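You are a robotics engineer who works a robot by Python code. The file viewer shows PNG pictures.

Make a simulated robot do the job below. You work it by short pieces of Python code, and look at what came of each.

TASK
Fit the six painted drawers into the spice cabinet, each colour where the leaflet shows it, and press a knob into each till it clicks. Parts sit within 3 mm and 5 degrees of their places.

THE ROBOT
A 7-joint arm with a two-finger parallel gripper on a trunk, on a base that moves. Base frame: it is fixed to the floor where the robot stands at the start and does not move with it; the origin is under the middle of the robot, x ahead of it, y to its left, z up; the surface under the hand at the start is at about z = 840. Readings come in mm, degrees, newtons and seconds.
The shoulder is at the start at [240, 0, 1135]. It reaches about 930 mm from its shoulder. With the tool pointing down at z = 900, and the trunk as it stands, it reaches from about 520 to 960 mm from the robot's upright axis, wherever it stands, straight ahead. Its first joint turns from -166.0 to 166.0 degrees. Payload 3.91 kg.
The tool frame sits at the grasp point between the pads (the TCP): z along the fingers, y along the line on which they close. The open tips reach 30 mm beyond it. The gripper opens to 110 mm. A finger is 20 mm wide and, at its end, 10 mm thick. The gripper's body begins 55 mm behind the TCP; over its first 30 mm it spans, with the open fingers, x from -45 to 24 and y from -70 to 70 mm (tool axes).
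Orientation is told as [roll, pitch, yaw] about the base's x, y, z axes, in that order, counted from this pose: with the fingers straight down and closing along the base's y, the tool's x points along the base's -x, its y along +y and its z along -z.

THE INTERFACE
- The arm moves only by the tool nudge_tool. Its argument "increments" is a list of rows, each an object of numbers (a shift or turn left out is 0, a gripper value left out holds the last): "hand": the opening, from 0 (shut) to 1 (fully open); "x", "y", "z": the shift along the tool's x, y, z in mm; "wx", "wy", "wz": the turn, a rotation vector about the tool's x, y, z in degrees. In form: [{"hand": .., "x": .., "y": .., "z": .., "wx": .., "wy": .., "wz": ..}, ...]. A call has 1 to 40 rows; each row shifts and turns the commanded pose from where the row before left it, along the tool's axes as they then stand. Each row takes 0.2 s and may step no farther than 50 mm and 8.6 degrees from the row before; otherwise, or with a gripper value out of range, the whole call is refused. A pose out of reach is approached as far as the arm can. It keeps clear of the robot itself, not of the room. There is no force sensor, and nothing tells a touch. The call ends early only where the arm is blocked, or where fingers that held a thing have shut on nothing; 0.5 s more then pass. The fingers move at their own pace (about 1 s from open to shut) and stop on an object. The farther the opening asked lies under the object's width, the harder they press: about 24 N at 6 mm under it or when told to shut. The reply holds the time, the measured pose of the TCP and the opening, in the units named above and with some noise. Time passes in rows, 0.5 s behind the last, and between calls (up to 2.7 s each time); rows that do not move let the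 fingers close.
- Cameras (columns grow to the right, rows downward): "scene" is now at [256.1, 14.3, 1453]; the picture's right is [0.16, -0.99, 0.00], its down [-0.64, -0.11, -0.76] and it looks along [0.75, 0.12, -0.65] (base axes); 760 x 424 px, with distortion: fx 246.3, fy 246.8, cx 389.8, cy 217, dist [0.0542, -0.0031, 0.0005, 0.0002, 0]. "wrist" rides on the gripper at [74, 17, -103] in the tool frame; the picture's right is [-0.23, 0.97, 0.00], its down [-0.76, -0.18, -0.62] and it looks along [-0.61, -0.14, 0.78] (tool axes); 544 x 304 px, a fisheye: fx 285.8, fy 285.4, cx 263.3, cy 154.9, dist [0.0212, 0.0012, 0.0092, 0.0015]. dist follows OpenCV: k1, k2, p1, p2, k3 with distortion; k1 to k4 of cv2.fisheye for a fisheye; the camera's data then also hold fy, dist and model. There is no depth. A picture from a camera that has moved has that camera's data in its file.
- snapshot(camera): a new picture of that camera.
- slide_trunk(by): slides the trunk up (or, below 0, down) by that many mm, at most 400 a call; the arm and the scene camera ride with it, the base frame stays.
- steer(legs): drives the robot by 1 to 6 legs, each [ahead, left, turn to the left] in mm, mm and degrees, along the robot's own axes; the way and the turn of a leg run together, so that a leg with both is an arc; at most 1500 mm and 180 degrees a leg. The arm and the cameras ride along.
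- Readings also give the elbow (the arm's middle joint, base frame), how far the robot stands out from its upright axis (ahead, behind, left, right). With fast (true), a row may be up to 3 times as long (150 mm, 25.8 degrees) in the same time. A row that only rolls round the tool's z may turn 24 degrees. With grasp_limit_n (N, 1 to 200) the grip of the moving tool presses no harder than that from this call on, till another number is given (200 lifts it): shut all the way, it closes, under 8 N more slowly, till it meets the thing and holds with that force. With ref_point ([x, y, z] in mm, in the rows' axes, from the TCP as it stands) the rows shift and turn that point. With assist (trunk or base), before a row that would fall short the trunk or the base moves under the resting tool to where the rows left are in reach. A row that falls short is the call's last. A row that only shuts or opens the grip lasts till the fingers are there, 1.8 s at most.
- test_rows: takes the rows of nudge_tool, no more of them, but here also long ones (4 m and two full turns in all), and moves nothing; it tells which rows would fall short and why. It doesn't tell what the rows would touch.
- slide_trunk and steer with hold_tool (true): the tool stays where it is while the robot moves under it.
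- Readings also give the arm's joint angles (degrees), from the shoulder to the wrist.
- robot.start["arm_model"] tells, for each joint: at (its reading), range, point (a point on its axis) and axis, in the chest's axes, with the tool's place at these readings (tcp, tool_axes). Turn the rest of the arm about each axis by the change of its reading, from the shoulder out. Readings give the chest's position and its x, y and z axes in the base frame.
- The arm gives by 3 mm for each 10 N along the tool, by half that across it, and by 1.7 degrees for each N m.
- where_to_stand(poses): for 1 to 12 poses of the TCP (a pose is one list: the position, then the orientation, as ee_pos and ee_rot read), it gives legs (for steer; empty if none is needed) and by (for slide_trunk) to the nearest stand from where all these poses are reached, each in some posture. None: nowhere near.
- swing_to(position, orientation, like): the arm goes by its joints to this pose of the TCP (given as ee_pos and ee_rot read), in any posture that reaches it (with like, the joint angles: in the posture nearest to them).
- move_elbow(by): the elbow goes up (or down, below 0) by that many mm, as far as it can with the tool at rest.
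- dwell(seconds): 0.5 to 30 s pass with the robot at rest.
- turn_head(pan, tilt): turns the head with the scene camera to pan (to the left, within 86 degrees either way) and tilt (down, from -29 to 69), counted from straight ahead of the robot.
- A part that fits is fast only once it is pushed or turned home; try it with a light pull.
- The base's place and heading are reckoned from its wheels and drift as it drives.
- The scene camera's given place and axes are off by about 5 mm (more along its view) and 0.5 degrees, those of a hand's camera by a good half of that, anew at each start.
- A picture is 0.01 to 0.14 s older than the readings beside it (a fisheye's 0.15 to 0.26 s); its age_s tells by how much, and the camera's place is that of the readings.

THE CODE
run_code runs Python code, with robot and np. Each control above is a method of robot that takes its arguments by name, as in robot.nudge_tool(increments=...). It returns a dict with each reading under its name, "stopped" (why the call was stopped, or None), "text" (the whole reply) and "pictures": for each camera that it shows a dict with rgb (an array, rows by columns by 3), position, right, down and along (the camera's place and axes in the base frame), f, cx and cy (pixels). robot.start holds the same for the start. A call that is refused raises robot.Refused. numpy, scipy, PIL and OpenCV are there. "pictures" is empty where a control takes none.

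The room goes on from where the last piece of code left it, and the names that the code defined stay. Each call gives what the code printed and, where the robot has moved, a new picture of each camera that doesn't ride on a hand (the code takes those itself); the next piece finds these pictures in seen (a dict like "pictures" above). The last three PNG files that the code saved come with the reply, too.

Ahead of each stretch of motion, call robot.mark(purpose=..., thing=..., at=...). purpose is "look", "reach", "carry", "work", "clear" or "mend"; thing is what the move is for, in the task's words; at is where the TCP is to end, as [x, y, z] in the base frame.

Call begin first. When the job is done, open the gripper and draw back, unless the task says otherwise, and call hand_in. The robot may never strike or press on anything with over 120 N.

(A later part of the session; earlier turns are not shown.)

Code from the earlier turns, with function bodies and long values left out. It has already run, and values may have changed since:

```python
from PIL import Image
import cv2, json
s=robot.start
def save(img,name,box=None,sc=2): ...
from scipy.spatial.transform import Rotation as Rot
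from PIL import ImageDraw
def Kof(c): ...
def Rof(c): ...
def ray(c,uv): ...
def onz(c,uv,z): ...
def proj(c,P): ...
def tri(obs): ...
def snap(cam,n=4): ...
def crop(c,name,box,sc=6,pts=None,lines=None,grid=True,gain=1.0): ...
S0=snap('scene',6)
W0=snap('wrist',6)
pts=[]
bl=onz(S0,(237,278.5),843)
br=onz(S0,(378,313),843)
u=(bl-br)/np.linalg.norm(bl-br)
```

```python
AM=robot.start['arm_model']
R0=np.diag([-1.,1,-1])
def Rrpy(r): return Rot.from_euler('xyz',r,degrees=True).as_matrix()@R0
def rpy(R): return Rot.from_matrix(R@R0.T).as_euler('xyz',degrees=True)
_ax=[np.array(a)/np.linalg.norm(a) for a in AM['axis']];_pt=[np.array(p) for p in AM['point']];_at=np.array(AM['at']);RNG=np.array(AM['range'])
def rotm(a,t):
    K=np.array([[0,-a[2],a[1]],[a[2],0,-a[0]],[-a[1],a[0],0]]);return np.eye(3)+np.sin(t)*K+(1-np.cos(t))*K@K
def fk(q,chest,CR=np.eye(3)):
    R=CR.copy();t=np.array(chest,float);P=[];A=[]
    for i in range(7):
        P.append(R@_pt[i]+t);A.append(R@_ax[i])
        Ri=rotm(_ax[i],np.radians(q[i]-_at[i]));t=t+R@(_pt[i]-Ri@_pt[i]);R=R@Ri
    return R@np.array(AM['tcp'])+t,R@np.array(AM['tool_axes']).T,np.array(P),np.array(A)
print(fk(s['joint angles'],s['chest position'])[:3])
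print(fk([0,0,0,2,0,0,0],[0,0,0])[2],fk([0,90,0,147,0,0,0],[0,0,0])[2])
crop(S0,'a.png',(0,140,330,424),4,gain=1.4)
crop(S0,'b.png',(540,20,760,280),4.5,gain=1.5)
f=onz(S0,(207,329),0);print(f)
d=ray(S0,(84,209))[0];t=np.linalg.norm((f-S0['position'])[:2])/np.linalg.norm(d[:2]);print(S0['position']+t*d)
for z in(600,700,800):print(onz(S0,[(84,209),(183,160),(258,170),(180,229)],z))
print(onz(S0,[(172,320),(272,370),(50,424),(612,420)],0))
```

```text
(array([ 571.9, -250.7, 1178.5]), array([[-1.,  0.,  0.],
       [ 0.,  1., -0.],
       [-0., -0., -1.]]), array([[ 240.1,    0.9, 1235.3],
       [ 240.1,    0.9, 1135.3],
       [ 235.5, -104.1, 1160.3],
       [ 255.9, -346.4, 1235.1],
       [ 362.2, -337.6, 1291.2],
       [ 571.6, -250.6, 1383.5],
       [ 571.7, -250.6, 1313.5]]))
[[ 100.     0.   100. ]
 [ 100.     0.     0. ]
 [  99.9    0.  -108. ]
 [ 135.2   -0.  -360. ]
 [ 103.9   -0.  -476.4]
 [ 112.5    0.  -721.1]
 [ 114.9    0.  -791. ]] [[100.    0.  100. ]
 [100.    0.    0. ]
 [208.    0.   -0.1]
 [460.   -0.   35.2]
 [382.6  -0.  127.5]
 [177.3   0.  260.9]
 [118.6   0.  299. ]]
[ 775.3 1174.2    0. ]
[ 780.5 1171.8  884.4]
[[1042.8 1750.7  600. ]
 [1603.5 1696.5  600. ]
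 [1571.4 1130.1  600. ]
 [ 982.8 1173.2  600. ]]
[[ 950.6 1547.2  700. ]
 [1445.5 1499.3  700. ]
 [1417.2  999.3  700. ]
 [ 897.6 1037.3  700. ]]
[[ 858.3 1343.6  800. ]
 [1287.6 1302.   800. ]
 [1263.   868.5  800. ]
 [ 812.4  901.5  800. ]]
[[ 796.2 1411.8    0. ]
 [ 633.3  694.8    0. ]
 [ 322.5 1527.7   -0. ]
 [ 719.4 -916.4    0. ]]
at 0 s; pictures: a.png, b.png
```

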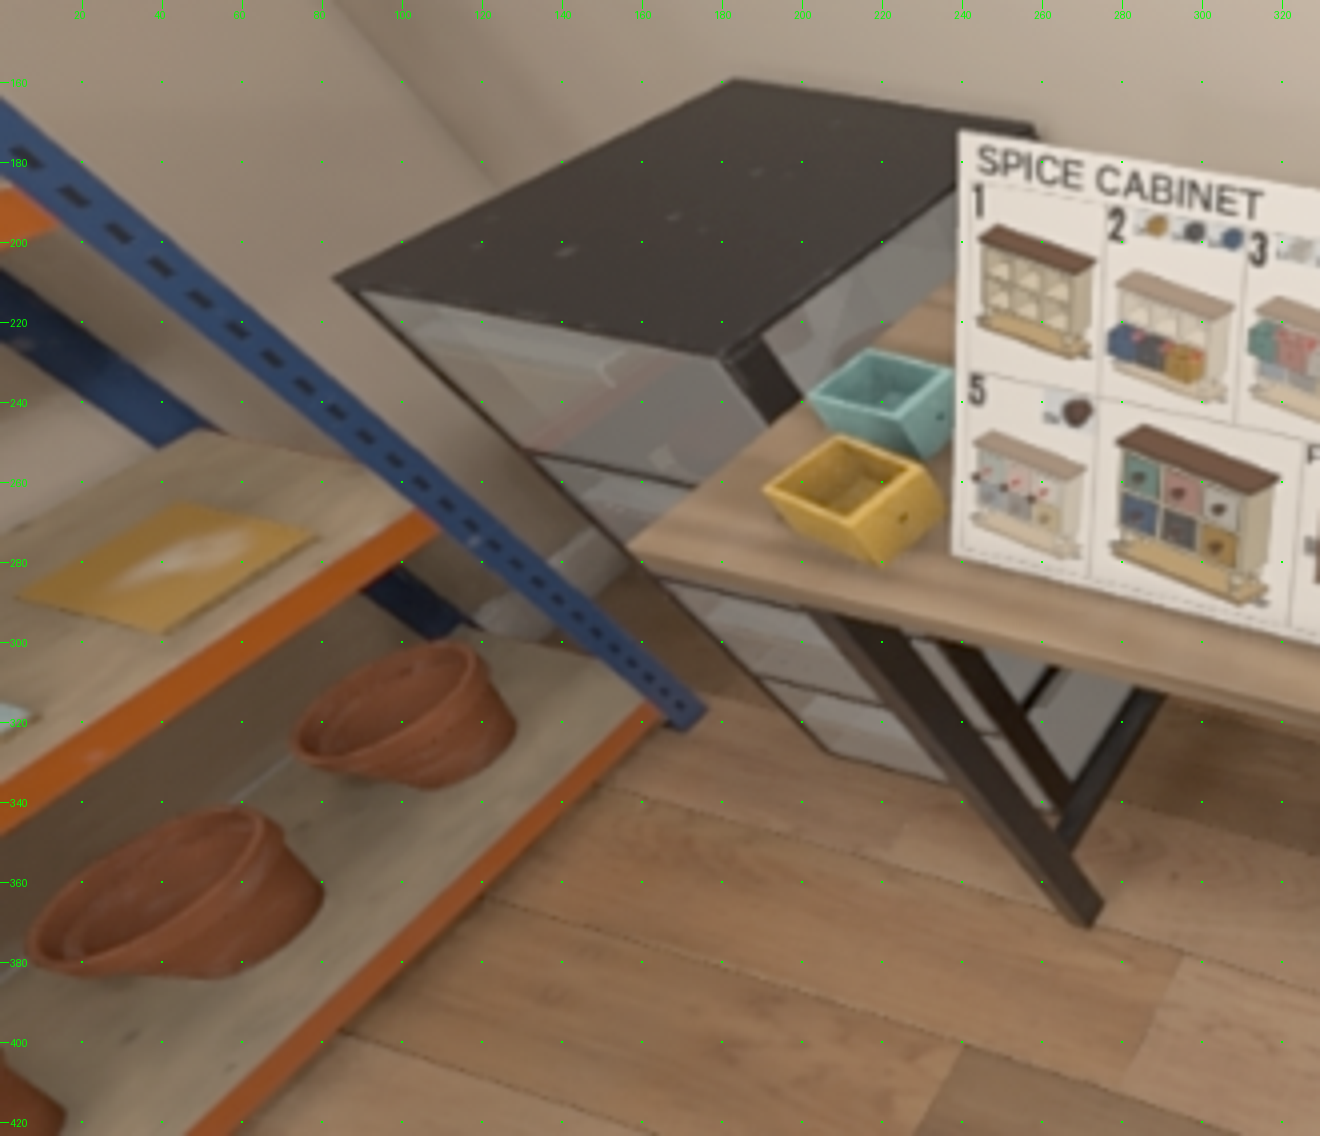

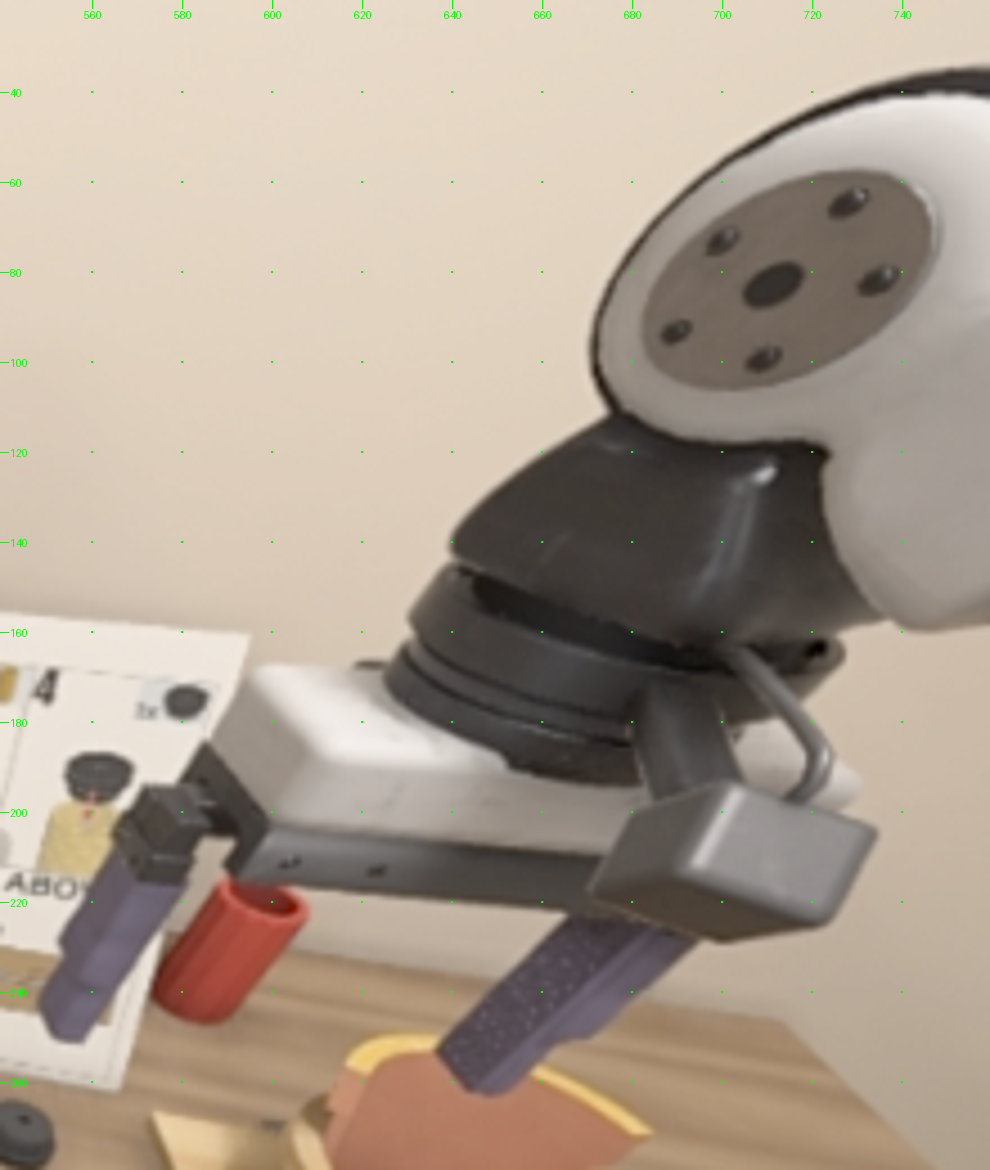

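```python
from scipy.spatial.transform import Slerp
from scipy.ndimage import gaussian_filter1d
ST={}
def upd(r,show=True):
    ST['r']=r; ST['p']=np.array(r['ee_pos'],float); ST['R']=Rrpy(r['ee_rot']); ST['w']=r['grip_width']
    if show: print({k:r.get(k) for k in('stopped','time_s','ee_pos','ee_rot','grip_width','joint angles','elbow','chest position','robot x, y, heading')})
    return r
upd(robot.start,False); ST['hand']=1.0
def plan(wps,v=40,w=7.5,p0=None,Ra=None,h0=None,blend=25,ease=True):
    """wps: (pos,R,hand|None). dense polyline, rounded corners, eased ends -> list of poses"""
    P=[ST['p'] if p0 is None else np.array(p0,float)];Rs=[ST['R'] if Ra is None else Ra];H=[ST['hand'] if h0 is None else h0]
    for x in wps:
        P.append(np.array(x[0],float));Rs.append(Rs[-1] if x[1] is None else x[1]);H.append(H[-1] if len(x)<3 or x[2] is None else x[2])
    T=[0]
    for i,x in enumerate(wps):
        vi=x[3] if len(x)>3 else v
        a=np.degrees(Rot.from_matrix(Rs[i].T@Rs[i+1]).magnitude())
        T.append(T[-1]+max(np.linalg.norm(P[i+1]-P[i])/vi,a/w,1e-3))
    T=np.array(T);P=np.array(P);sl=Slerp(T,Rot.from_matrix(np.array(Rs)))
    half=0.6 if ease else 1e-3
    n=max(1,int(np.ceil(T[-1]+2*half-1e-2)));out=[]
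    for t in np.linspace(-half,T[-1]+half,n+1)[1:]:
        ts=np.clip(np.linspace(t-half,t+half,21),0,T[-1])
        out.append((np.array([np.interp(ts,T,P[:,k]).mean() for k in range(3)]),sl(ts).mean().as_matrix(),float(np.interp(min(t+half,T[-1]),T,H))))
    return out
def torows(poses,p0=None,Ra=None,h0=None):
    p=ST['p'] if p0 is None else np.array(p0,float);R=ST['R'] if Ra is None else Ra;h=ST['hand'] if h0 is None else h0;rows=[]
    for q,Q,hh in poses:
        d=R.T@(q-p);rv=Rot.from_matrix(R.T@Q).as_rotvec(degrees=True)
        row=dict(x=float(d[0]),y=float(d[1]),z=float(d[2]),wx=float(rv[0]),wy=float(rv[1]),wz=float(rv[2]))
        if abs(hh-h)>1e-6: row['hand']=float(np.clip(hh,0,1));h=hh
        rows.append(row);p,R=q,Q
    return rows
def run(rows,show=True,**kw):
    for i in range(0,len(rows),40):
        r=upd(robot.nudge_tool(increments=rows[i:i+40],**kw),show)
        for x in rows[i:i+40]:
            if 'hand' in x: ST['hand']=x['hand']
        if r['stopped']: print(r['text']); raise RuntimeError('stopped')
    return r
def go(wps,v=40,w=7.5,show=True,**kw): return run(torows(plan(wps,v,w)),show,**kw)
def test(wps,**kw):
    rows=torows(plan(wps,**kw));print(len(rows),'rows');return robot.test_rows(increments=rows[:40])
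robot.mark(purpose='reach',thing='leaflet stand in front of the spice cabinet',at=[680,-105,1178])
r=upd(robot.steer(legs=[[123,208,-5.4]]));print(r['text'])
S1=snap('scene');W1=snap('wrist')
save(S1['rgb'],'a.png',None,2.2);save(W1['rgb'],'b.png',None,2.8)
print(test([([800,300,1200],Rrpy([0,0,-5.5]))]))
```

```text
{'stopped': None, 'time_s': 2.5, 'ee_pos': [676.9, -107.1, 1178.7], 'ee_rot': [0.0, 0.0, -5.6], 'grip_width': 110.2, 'joint angles': [92.5, 103.4, -61.4, 107.1, 112.7, -112.1, 22.6], 'elbow': [354.8, -173.7, 1235.6], 'chest position': [270.5, 183.9, 1134.9], 'robot x, y, heading': [129.5, 196.5, -5.5]}
time_s: 2.5
ee_pos: [676.9, -107.1, 1178.7]
ee_rot: [0.0, 0.0, -5.6]
grip_width: 110.2
joint angles: [92.5, 103.4, -61.4, 107.1, 112.7, -112.1, 22.6]
elbow: [354.8, -173.7, 1235.6]
trunk travel left (down, up): [-650.0, 33.0]
robot x, y, heading: [129.5, 196.5, -5.5]
stands out: [619.0, 340.0, 340.0, 416.0]
chest position: [270.5, 183.9, 1134.9]
chest axes: [[0.9954, -0.0958, -0.0001], [0.0958, 0.9954, -0.0002], [0.0001, 0.0002, 1.0]]
head pan, tilt: [9.5, 40.6]
12 rows
{'stopped': None, 'text': 'every row is in reach', 'every row is in reach': '', 'pictures': {}}
at 3 s; pictures: scene, a.png, b.png
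```

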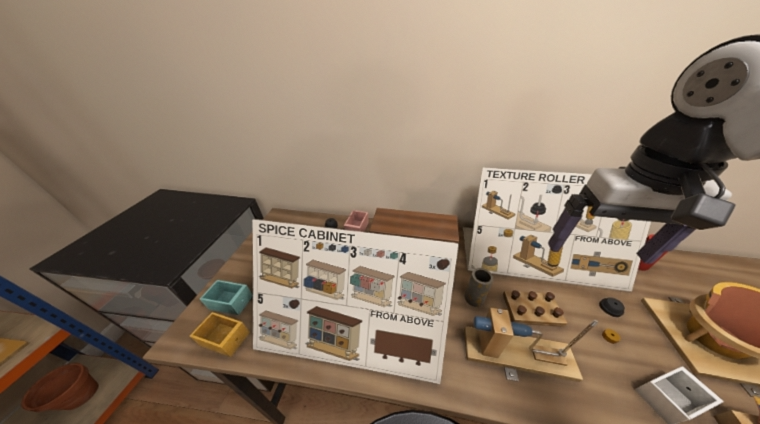

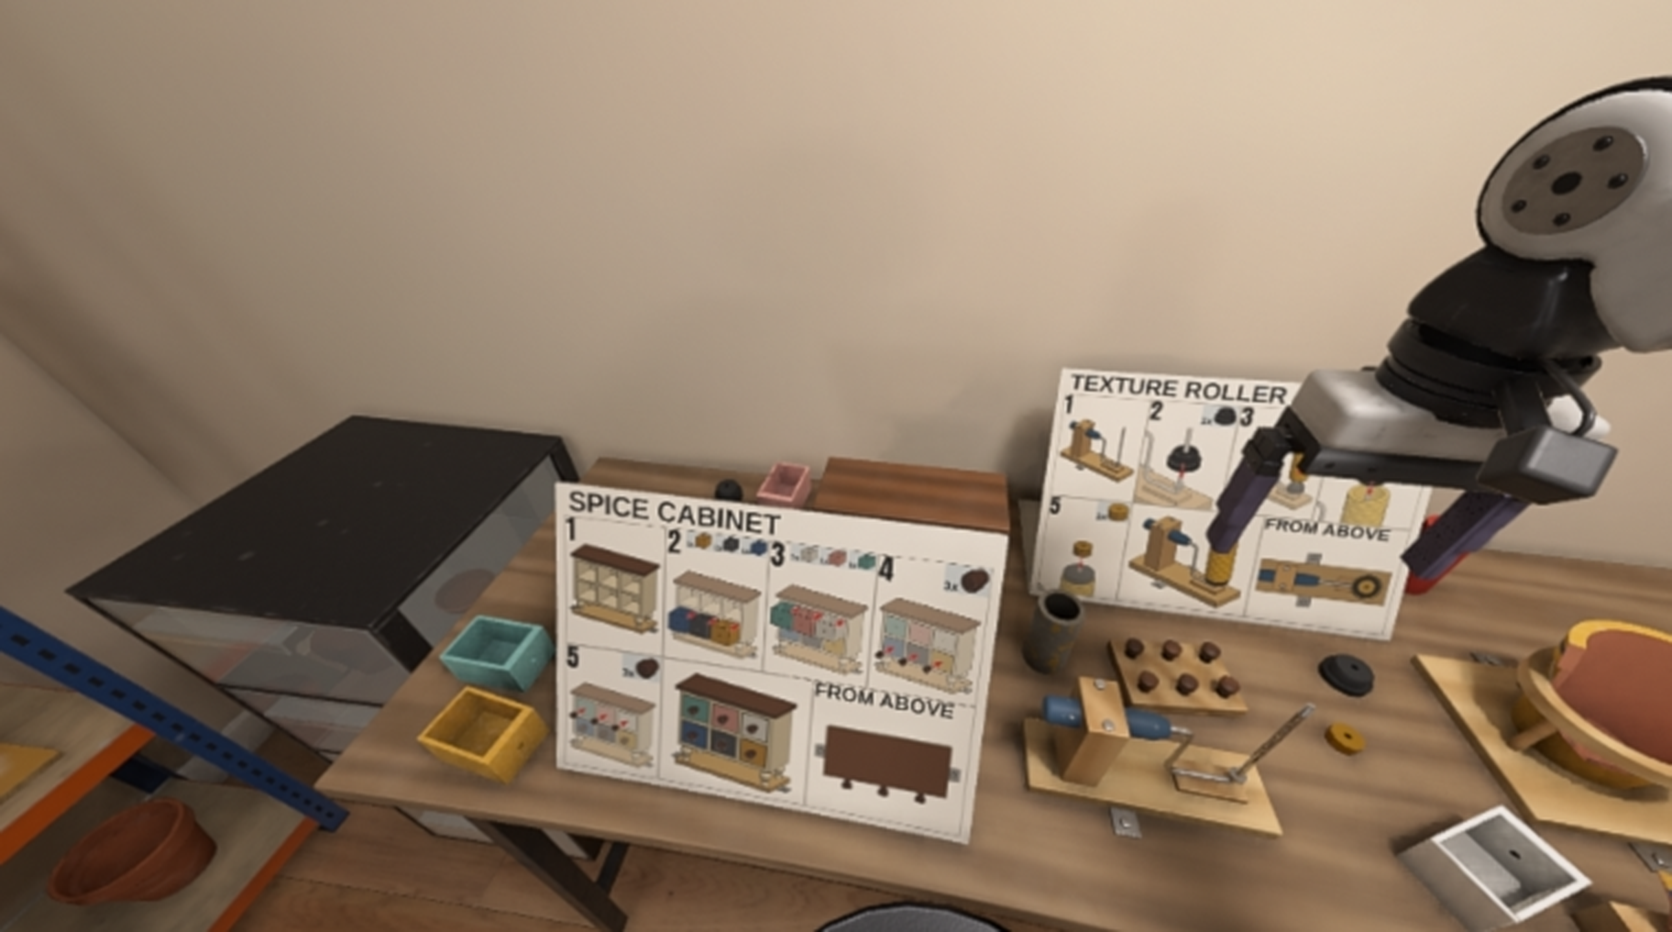

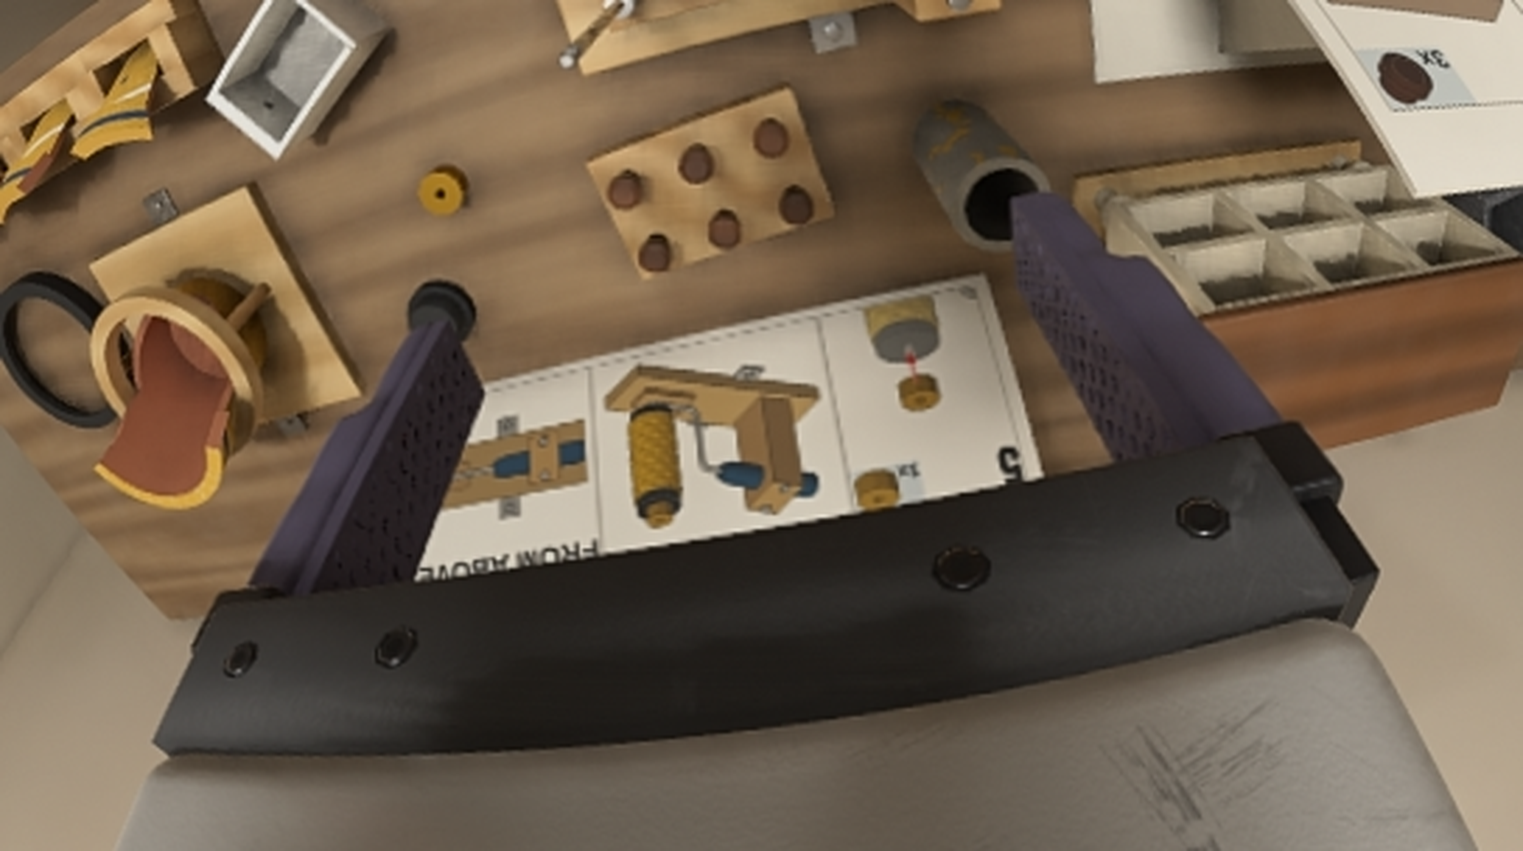

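```python
crop(S1,'a.png',(240,205,470,395),6)
crop(W1,'b.png',(370,0,544,170),7,gain=1.2)
crop(S1,'c.png',(0,170,280,400),5,gain=1.3)
```

```text
at 3 s; pictures: a.png, b.png, c.png
```

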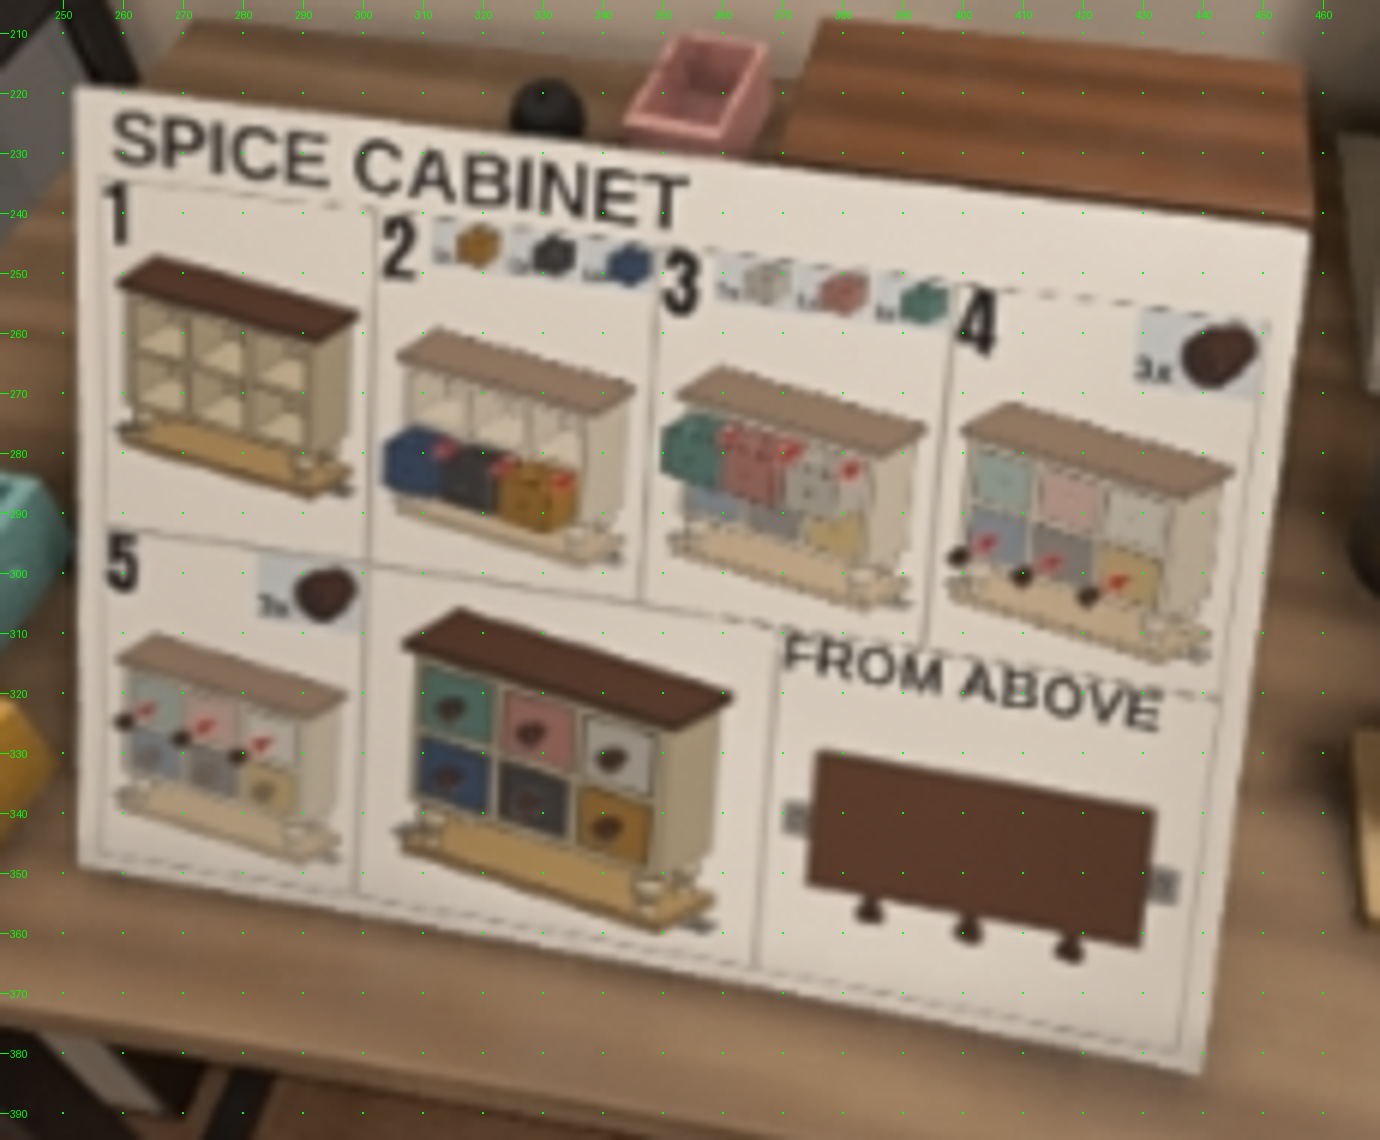

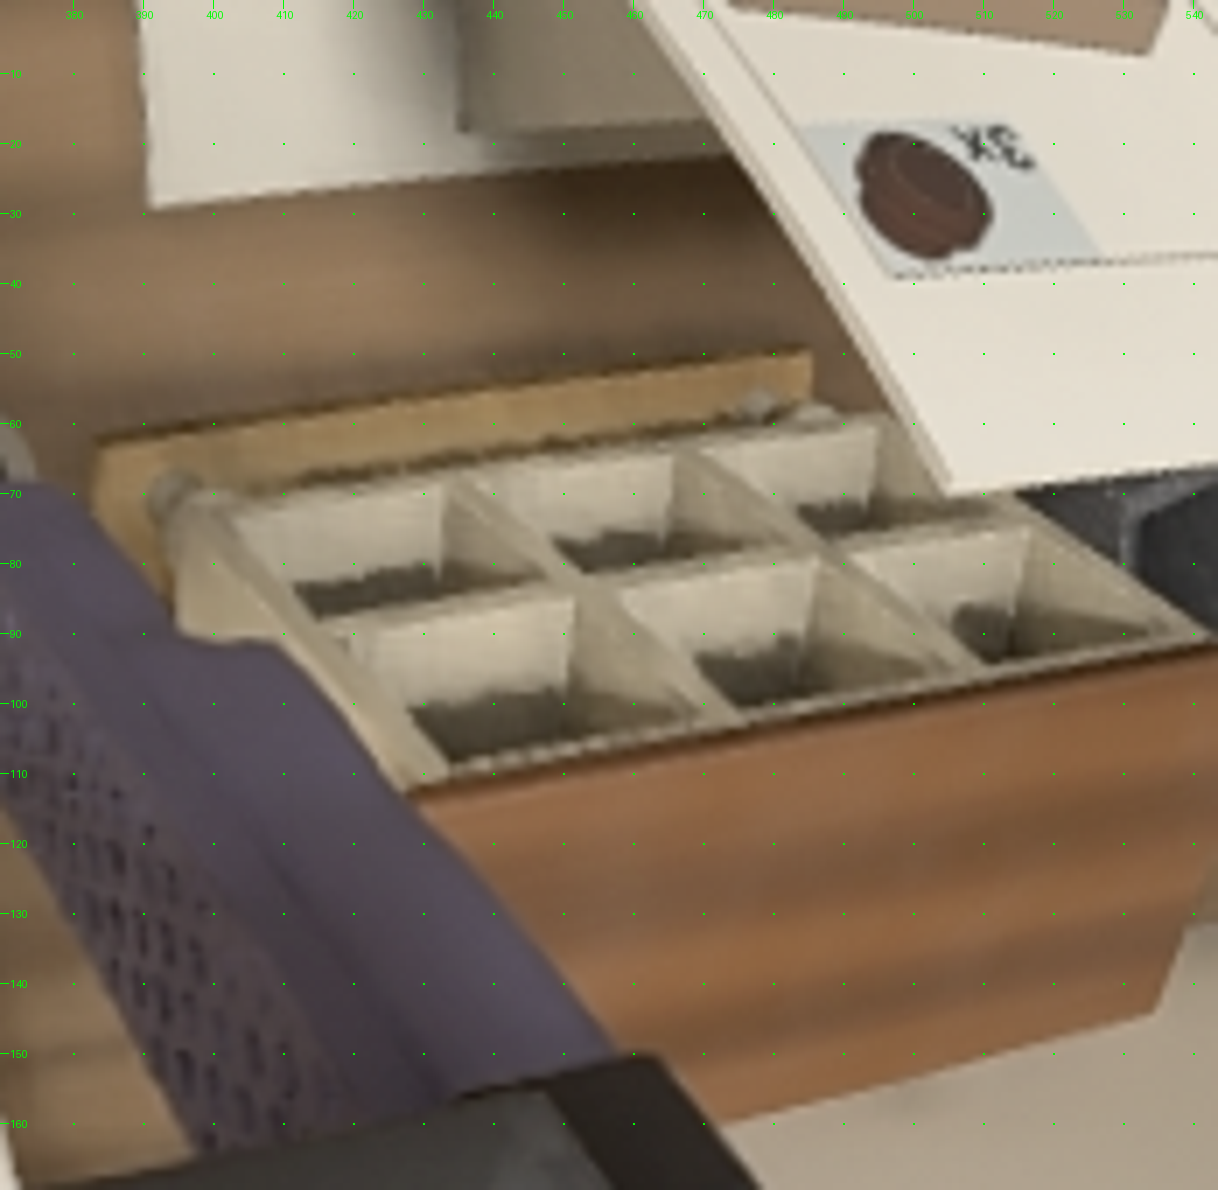

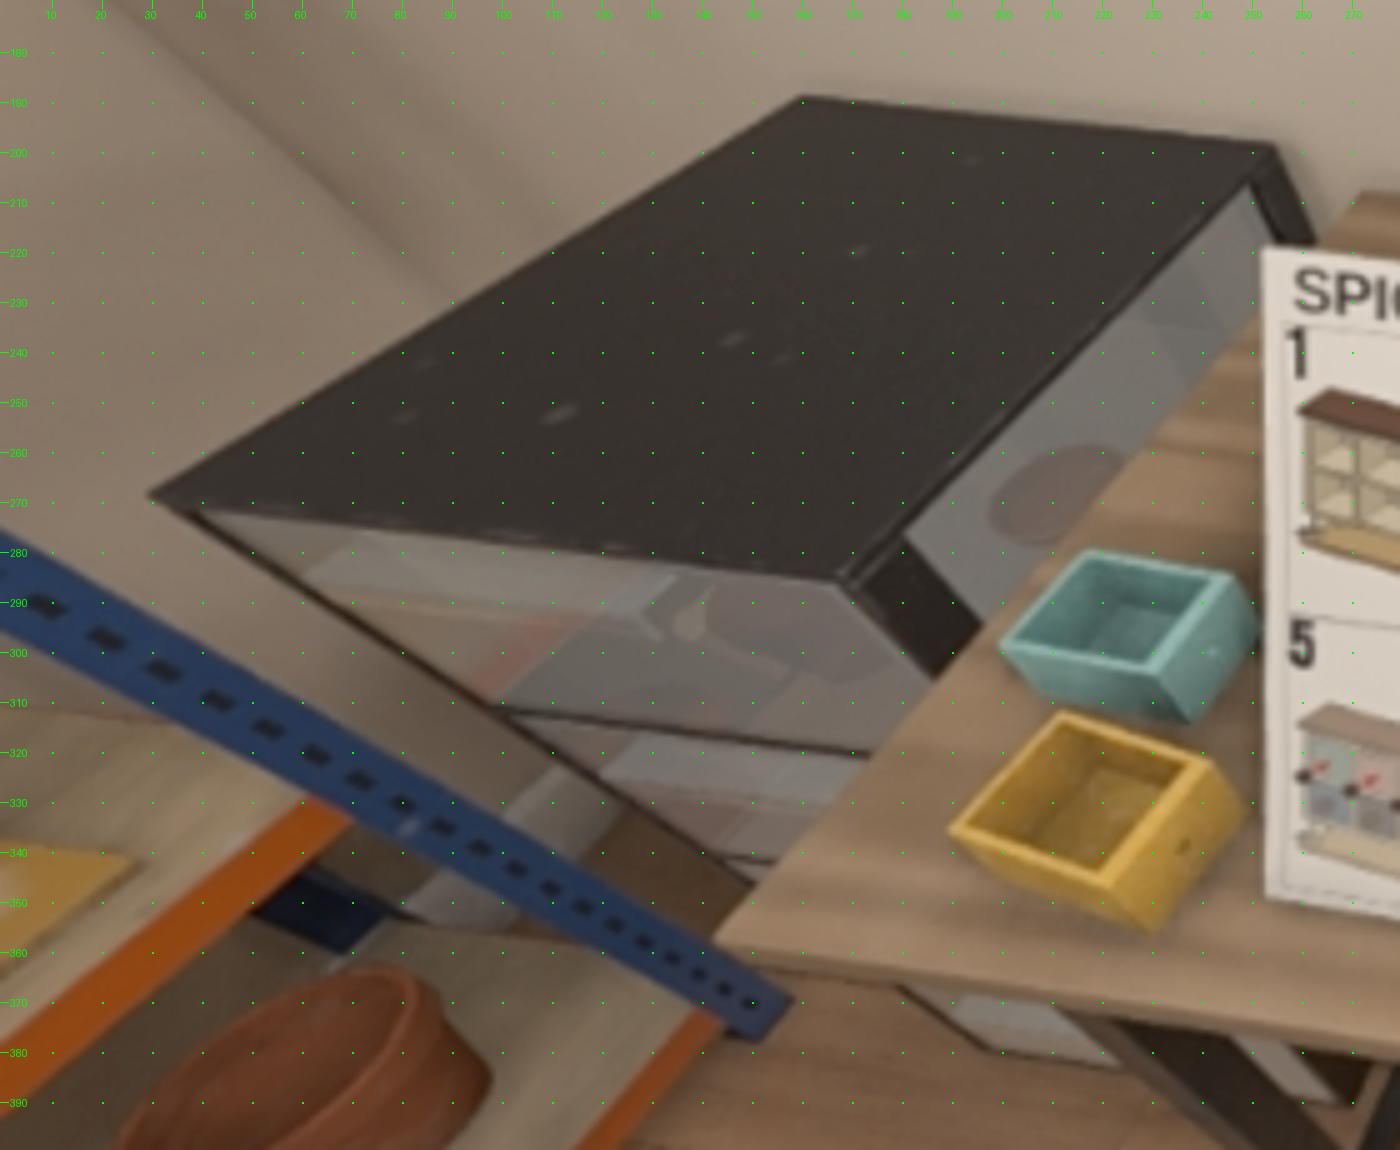

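```python
L={}
for n,o in [('ltl',[(S0,(239,172)),(S1,(252,218.7))]),('ltr',[(S0,(393.7,196.7)),(S1,(457.8,243)),(W1,(504.5,70.5))]),('ltr1',[(S1,(457.8,243)),(W1,(504.5,70.5))]),('lbl',[(S0,(237,278.5)),(S1,(252.5,349))]),('lbr',[(S0,(378,313)),(S1,(439.5,383.5))]),
 ('lbase far r',[(S0,(395.7,257)),(W0,(455.5,85.5)),(W1,(390.7,29.3))]),('prop r',[(W0,(489,80)),(W1,(435,18))]),
 ('plinth fr',[(S0,(405,243.5)),(W1,(383.5,63.3))]),('plinth fl',[(W0,(518.5,106.3)),(W1,(485.3,49.5))]),('cab top fr',[(S0,(408.5,204)),(W0,(489,166.5)),(W1,(428,114))]),('cab top bl',[(S0,(349,176.7)),(S1,(376.5,207.3)),(W1,(534.5,144))]),
 ('slot LR floor r',[(W0,(459.5,125)),(W1,(401.5,72.5))]),('slot LL floor l',[(W0,(527,118.3)),(W1,(494.8,60.3))]),('slot UM floor l',[(W0,(523,136.3)),(W1,(486,79))]),
 ('blk nl',[(S0,(82.5,209)),(S1,(29,268.3))]),('blk fl',[(S0,(182.5,159)),(S1,(160,188.3))]),('blk fr',[(S0,(258,170)),(S1,(254,198))]),('blk nr',[(S0,(179.5,228.5)),(S1,(167,285))]),('table nl',[(S0,(156,276)),(S1,(142,358))]),
 ('yel back near',[(S0,(190,261.7)),(S1,(189,335.5))]),('yel front near',[(S0,(211.5,271.5)),(S1,(221.5,348))]),('yel front far',[(S0,(230,256)),(S1,(242,321.3))]),('yel back far',[(S0,(209,248)),(S1,(211.5,311.7))])]:
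    P,e=tri(o);L[n]=P;print(n,P,e)
def ik(p,R,q0,chest,CR,it=60,wq=None):
    q=np.array(q0,float)
    for k in range(it):
        t,Q,P,A=fk(q,chest,CR)
        e=np.r_[(p-t)/300,Rot.from_matrix(R@Q.T).as_rotvec()]
        J=np.r_[np.cross(A,t-P).T/300,A.T]
        Ji=J.T@np.linalg.inv(J@J.T+1e-3*np.eye(6))
        mid=RNG.mean(1);hr=(RNG[:,1]-RNG[:,0])/2
        g=-((q-mid)/hr)**7*0.05
        dq=Ji@e+(np.eye(7)-Ji@J)@g*(k<it-10)
        q=np.clip(q+np.degrees(np.clip(dq,-.2,.2)),RNG[:,0],RNG[:,1])
    t,Q,P,A=fk(q,chest,CR)
    return q,np.linalg.norm(t-p),np.degrees(Rot.from_matrix(R@Q.T).magnitude()),P
def Rz(a):return Rot.from_euler('z',a,degrees=True).as_matrix()
def Ry(a):return Rot.from_euler('y',a,degrees=True).as_matrix()
def Rx(a):return Rot.from_euler('x',a,degrees=True).as_matrix()
def chest(): return np.array(ST['r']['chest position']),np.array(ST['r']['chest axes']).T
def sim(wps,q=None,ch=None,every=3,**kw):
    q=ST['r']['joint angles'] if q is None else q; c,CR=chest() if ch is None else ch
    ps=plan(wps,**kw)
    for i,(p,R,h) in enumerate(ps):
        q,e,a,P=ik(p,R,q,c,CR,it=16)
        if i%every==0 or i==len(ps)-1 or e>2:print(i,p,'q',q,'err %.1f %.1f'%(e,a),'elbow',P[3],'wrist',P[5])
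    return q
for yw in(90,-90):
    RL=Rz(-5.5)@Ry(30)@Rz(yw)@R0;print(RL[:,2],rpy(RL))
    wp=[([785,293,1172],RL),([748,296,1103],RL)]
    sim(wp,every=6);print(test(wp)['text'])
```

```text
ltl [ 754.4  494.1 1117.7] [array([-0.2,  0.1]), array([ 0.2, -0.2])]
ltr [ 719.2   80.7 1110.9] [array([0.6, 1.4]), array([0. , 0.3]), array([3.5, 3.4])]
ltr1 [ 719.2   80.  1108.8] [array([0.2, 1.1]), array([1.2, 2.4])]
lbl [605.7 509.  860.8] [array([-0.2,  0.1]), array([ 0.2, -0.1])]
lbr [566.4  96.8 859.5] [array([-0.2,  0.2]), array([ 0.2, -0.3])]
lbase far r [758.   77.5 849.6] [array([0.5, 1.3]), array([0.7, 1.5]), array([0.8, 0.2])]
prop r [753.2 159.1 849. ] [array([-0.1,  0.1]), array([ 0.1, -0.2])]
plinth fr [807.4  53.6 865.7] [array([0.8, 0.8]), array([2. , 0.8])]
plinth fl [828.1 265.5 851.7] [array([-0.1,  0.1]), array([ 0.1, -0.1])]
cab top fr [ 809.8   51.8 1020. ] [array([0.3, 2.4]), array([1.1, 2.9]), array([1. , 1.2])]
cab top bl [ 923.2  260.7 1024. ] [array([0.1, 1.1]), array([0.1, 0.8]), array([1.6, 3.1])]
slot LR floor r [816.6  70.4 890. ] [array([ 0.1, -0.3]), array([-0.1,  0.3])]
slot LL floor l [828.4 251.9 896.9] [array([-0.1,  0.1]), array([ 0.1, -0.1])]
slot UM floor l [826.1 192.  948.9] [array([-0.2,  0.3]), array([ 0.2, -0.4])]
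blk nl [ 766.6 1151.1  898.2] [array([-1., -0.]), array([ 1.4, -0.2])]
blk fl [1150.6 1130.4  891.8] [array([ 0., -0.]), array([-0.,  0.])]
blk fr [1130.7  759.8  883.4] [array([-0.6,  0.4]), array([ 0.6, -0.5])]
blk nr [739.4 788.5 886.6] [array([-0.6,  0.2]), array([ 0.8, -0.3])]
table nl [579.  726.4 865.3] [array([-0.6,  0.2]), array([ 0.8, -0.4])]
yel back near [610.2 629.7 906.2] [array([-0.5,  0.2]), array([ 0.6, -0.3])]
yel front near [586.  544.2 912. ] [array([-0.1,  0. ]), array([ 0.1, -0.1])]
yel front far [642.6 534.7 909.2] [array([-0.1,  0.1]), array([ 0.2, -0.1])]
yel back far [664.8 618.9 903.6] [array([-0.4,  0.2]), array([ 0.5, -0.3])]
[-0.5  0.  -0.9] [30.   0.  84.5]
0 [ 680.4  -94.2 1178.5] q [  92.4  106.2  -63.1  107.4  115.8 -109.7   20.8] err 0.0 0.0 elbow [ 354.  -168.1 1250.5] wrist [ 682.9  -97.1 1383.4]
6 [ 730.9   92.9 1175.4] q [  68.   110.9  -68.5  106.6  132.7 -108.4    5.9] err 0.0 0.0 elbow [ 495.9 -134.4 1275.4] wrist [ 781.3   65.6 1372.2]
12 [ 781.   280.1 1171.4] q [  31.9  108.9  -76.7   89.3  137.8 -114.   -15.9] err 0.0 0.0 elbow [ 659.4   -3.7 1259.2] wrist [ 880.4  267.8 1350.2]
15 [ 748.  296. 1103.] q [  33.8  104.7  -80.6  100.7  135.3 -105.8  -15.3] err 0.0 0.0 elbow [ 660.6  -18.1 1231.8] wrist [ 850.   286.2 1280.5]
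16 rows
every row is in reach
[-0.5  0.  -0.9] [-30.    0.  -95.5]
0 [ 680.4  -94.2 1178.5] q [  92.7  107.3  -63.6  108.   115.4 -109.2   26.3] err 0.0 0.0 elbow [ 352.8 -165.9 1256.7] wrist [ 683.4  -91.8 1383.4]
6 [ 731.    93.  1175.3] q [  66.2  120.7  -74.1  107.5  130.9 -108.9   92.5] err 0.0 0.0 elbow [ 497.8 -104.4 1326.8] wrist [ 785.6  110.1 1372.2]
12 [ 781.   280.2 1171.3] q [  32.7  118.3  -85.9   89.   143.9 -109.2  150.6] err 0.0 0.0 elbow [ 640.     6.7 1307.8] wrist [ 880.9  273.2 1350.2]
15 [ 748.  296. 1103.] q [ 34.7 113.5 -87.6 100.7 141.1 -99.9 157.9] err 0.0 0.0 elbow [ 644.5  -11.5 1279.7] wrist [ 850.   286.2 1280.5]
16 rows
every row is in reach
at 3 s; pictures: scene
```

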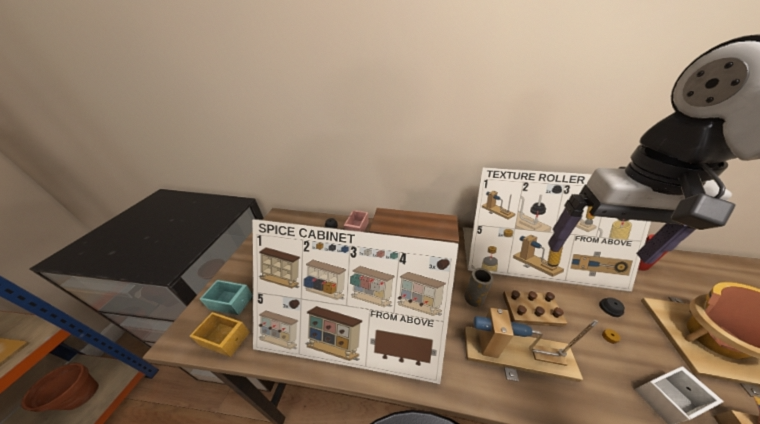

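```python
RL=Rz(-5.5)@Ry(30)@Rz(90)@R0
robot.mark(purpose='reach',thing='leaflet stand in front of the spice cabinet',at=[739,290,1109])
go([([735,100,1195],Rz(-5.5)@Ry(15)@Rz(45)@R0,0.7),([777,286,1175],RL,0.5)],v=44)
S2=snap('scene');W2=snap('wrist')
save(S2['rgb'],'a.png',None,2.2);crop(W2,'b.png',(0,0,544,304),2.8,gain=1.2)
```

```text
{'stopped': None, 'time_s': 5.8, 'ee_pos': [775.1, 285.5, 1176.9], 'ee_rot': [30.2, -0.1, 84.3], 'grip_width': 54.9, 'joint angles': [30.8, 108.3, -75.9, 89.2, 138.3, -115.1, -16.9], 'elbow': [663.7, 1.8, 1256.3], 'chest position': [270.5, 183.9, 1135.4], 'robot x, y, heading': [129.7, 196.7, -5.5]}
at 6 s; pictures: scene, a.png, b.png
```

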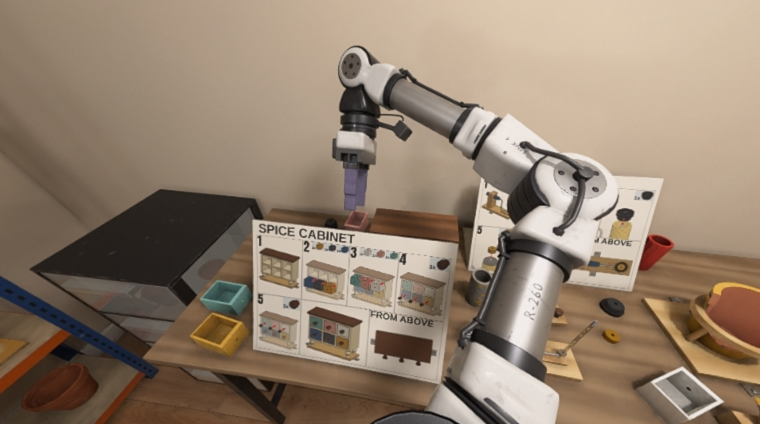

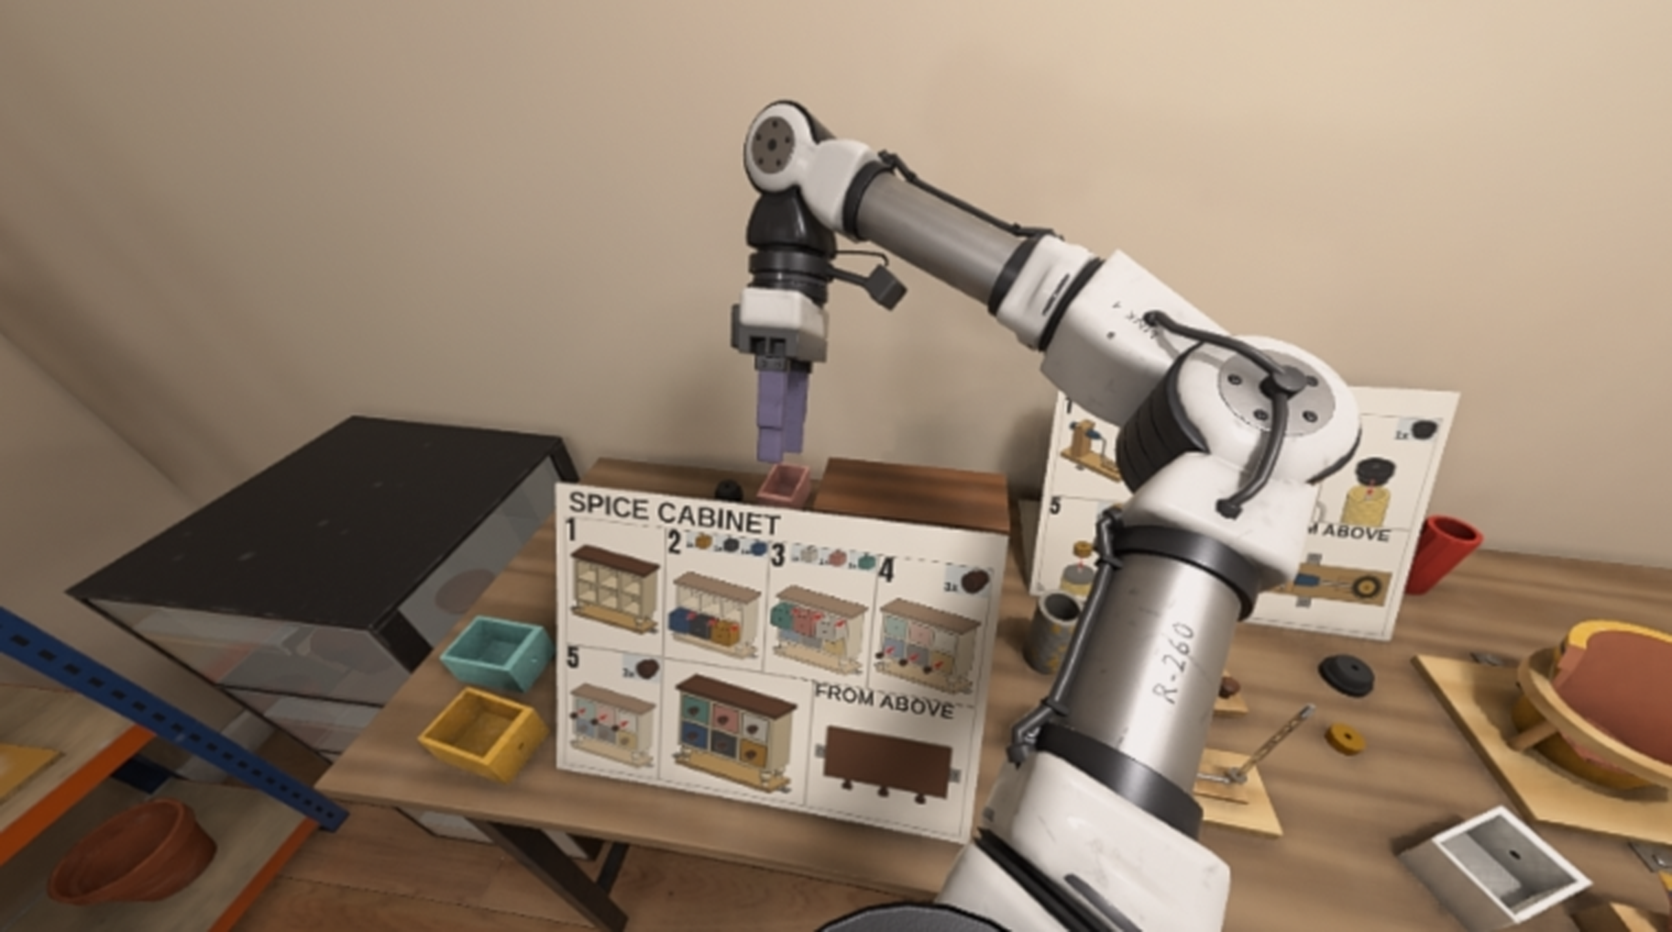

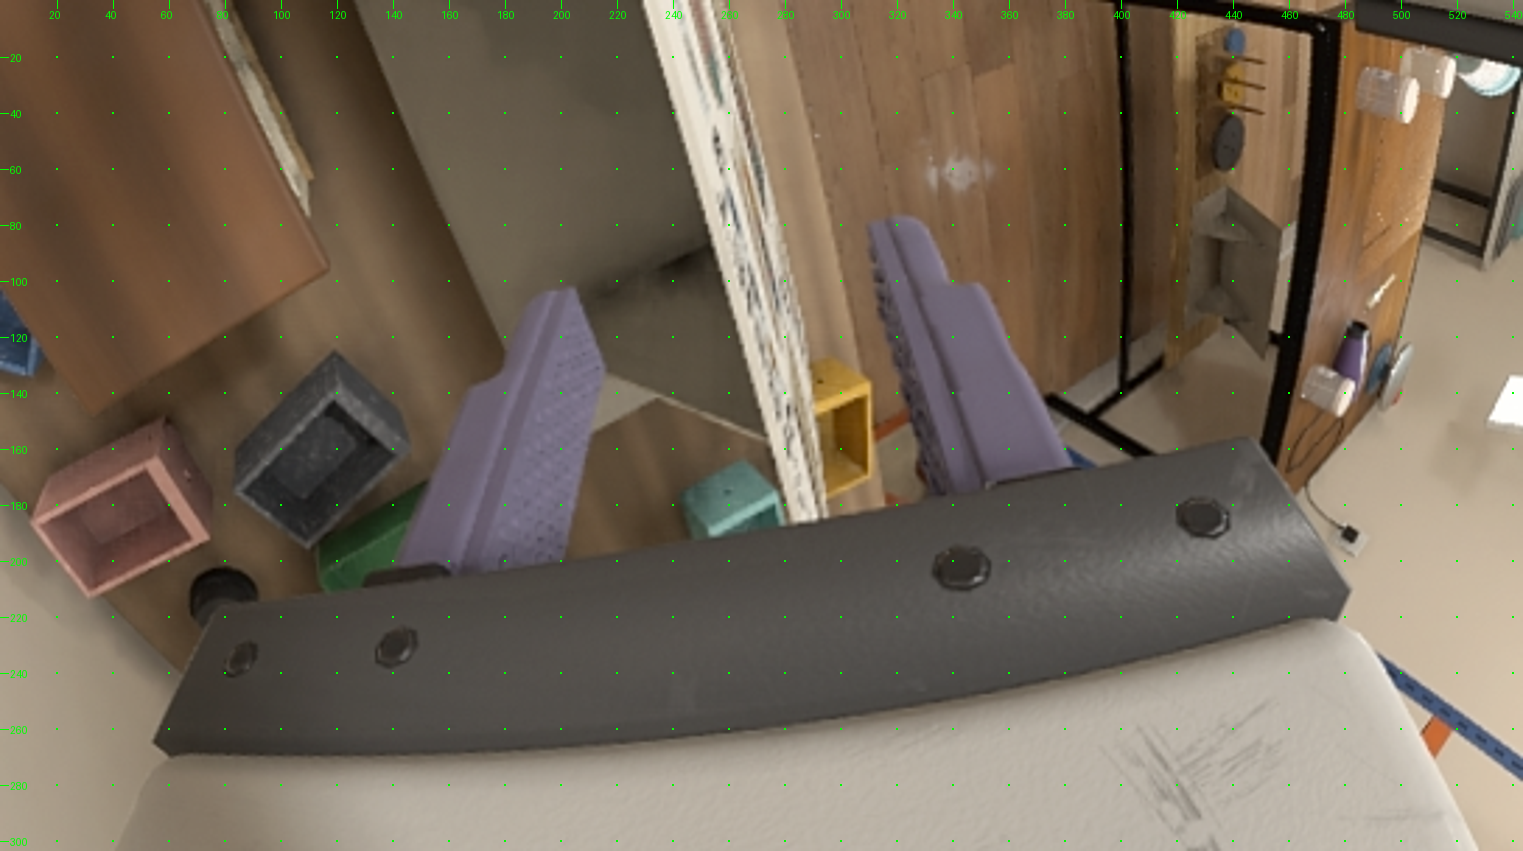

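```python
def onplane(c,uv,p,n):
    d=ray(c,uv);o=np.array(c['position'],float);n=np.array(n,float)
    return np.squeeze(o+d*(((np.array(p)-o)@n)/(d@n))[:,None])
ey=Rz(-5.5)[:,1];ex=Rz(-5.5)[:,0]
print(onplane(W0,[(489,80),(512,87),(535,94)],L['prop r'],ey))
print(onplane(W1,[(435,18),(470,16.5)],L['prop r'],ey))
print(onz(W2,[(229,0),(253,85),(281.5,187)],1108))
print(onz(W2,[(255,0),(295,185)],850))
print(onz(W2,[(128,0),(178,118)],850))
print('pink',onz(W2,[(54,161),(74.5,192),(31,213),(10.5,186)],899))
print('char',onz(W2,[(121,138),(145,160),(110,195),(83,174)],899))
print('blue',onz(W2,[(11,133),(0,131)],899))
print('green',onz(W2,[(112,196),(152,172),(117,210)],899),onz(W2,[(112,196),(152,172),(117,210)],850))
print('top',onz(W2,[(116.5,95.5),(32,147.5),(73,0)],1020))
```

```text
[[752.9 159.1 849.2]
 [735.1 160.9 914.1]
 [719.2 162.4 969. ]]
[[753.6 159.1 848.7]
 [727.4 161.6 944.1]]
[[ 741.1  231.9 1108. ]
 [ 746.8  290.6 1108. ]
 [ 756.   389.4 1108. ]]
[[598.5 287.3 850. ]
 [646.  694.6 850. ]]
[[774.8 205.4 850. ]
 [792.9 402.2 850. ]]
pink [[ 974.4  328.4  899. ]
 [ 984.   385.2  899. ]
 [1063.9  370.   899. ]
 [1054.   317.4  899. ]]
char [[877.  358.  899. ]
 [868.1 407.8 899. ]
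 [945.1 423.7 899. ]
 [954.2 370.  899. ]]
blue [[ 996.2  261.   899. ]
 [1007.   249.5  899. ]]
green [[943.8 427.1 899. ]
 [870.7 431.4 899. ]
 [954.1 453.2 899. ]] [[961.8 455.9 850. ]
 [879.1 460.8 850. ]
 [973.5 485.4 850. ]]
top [[ 835.3  272.7 1020. ]
 [ 928.   266.1 1020. ]
 [ 826.1  183.2 1020. ]]
at 6 s; pictures: none, as the robot has not moved
```

```python
PL=np.array([738,290.5,1099.5])
rows=torows(plan([(PL,RL,0.3)],v=30))+[{'hand':0.0}]
run(rows)
Sa=snap('scene');Wa=snap('wrist');pa=ST['p'].copy()
robot.mark(purpose='carry',thing='leaflet stand, out of the way of the cabinet',at=[738,290,1106])
go([(pa+[0,0,6],RL)],v=6)
Sb=snap('scene');Wb=snap('wrist')
save(np.vstack([Wa['rgb'],Wb['rgb']]),'a.png',None,2)
d=np.clip(128+3*(Sb['rgb'].astype(int)-Sa['rgb']),0,255).astype(np.uint8);save(d,'b.png',None,2)
```

```text
{'stopped': None, 'time_s': 8.0, 'ee_pos': [739.3, 290.0, 1096.2], 'ee_rot': [29.8, 0.1, 84.6], 'grip_width': 2.8, 'joint angles': [35.1, 102.8, -79.3, 103.1, 134.1, -106.2, -13.9], 'elbow': [655.8, -29.2, 1222.4], 'chest position': [270.8, 184.0, 1134.1], 'robot x, y, heading': [129.7, 196.7, -5.5]}
{'stopped': None, 'time_s': 9.0, 'ee_pos': [740.0, 288.4, 1101.7], 'ee_rot': [29.5, 0.0, 84.6], 'grip_width': 2.8, 'joint angles': [35.2, 103.1, -78.7, 103.1, 134.3, -106.5, -13.7], 'elbow': [662.2, -26.7, 1222.9], 'chest position': [270.8, 184.1, 1134.1], 'robot x, y, heading': [129.7, 196.7, -5.5]}
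at 9 s; pictures: scene, a.png, b.png
```

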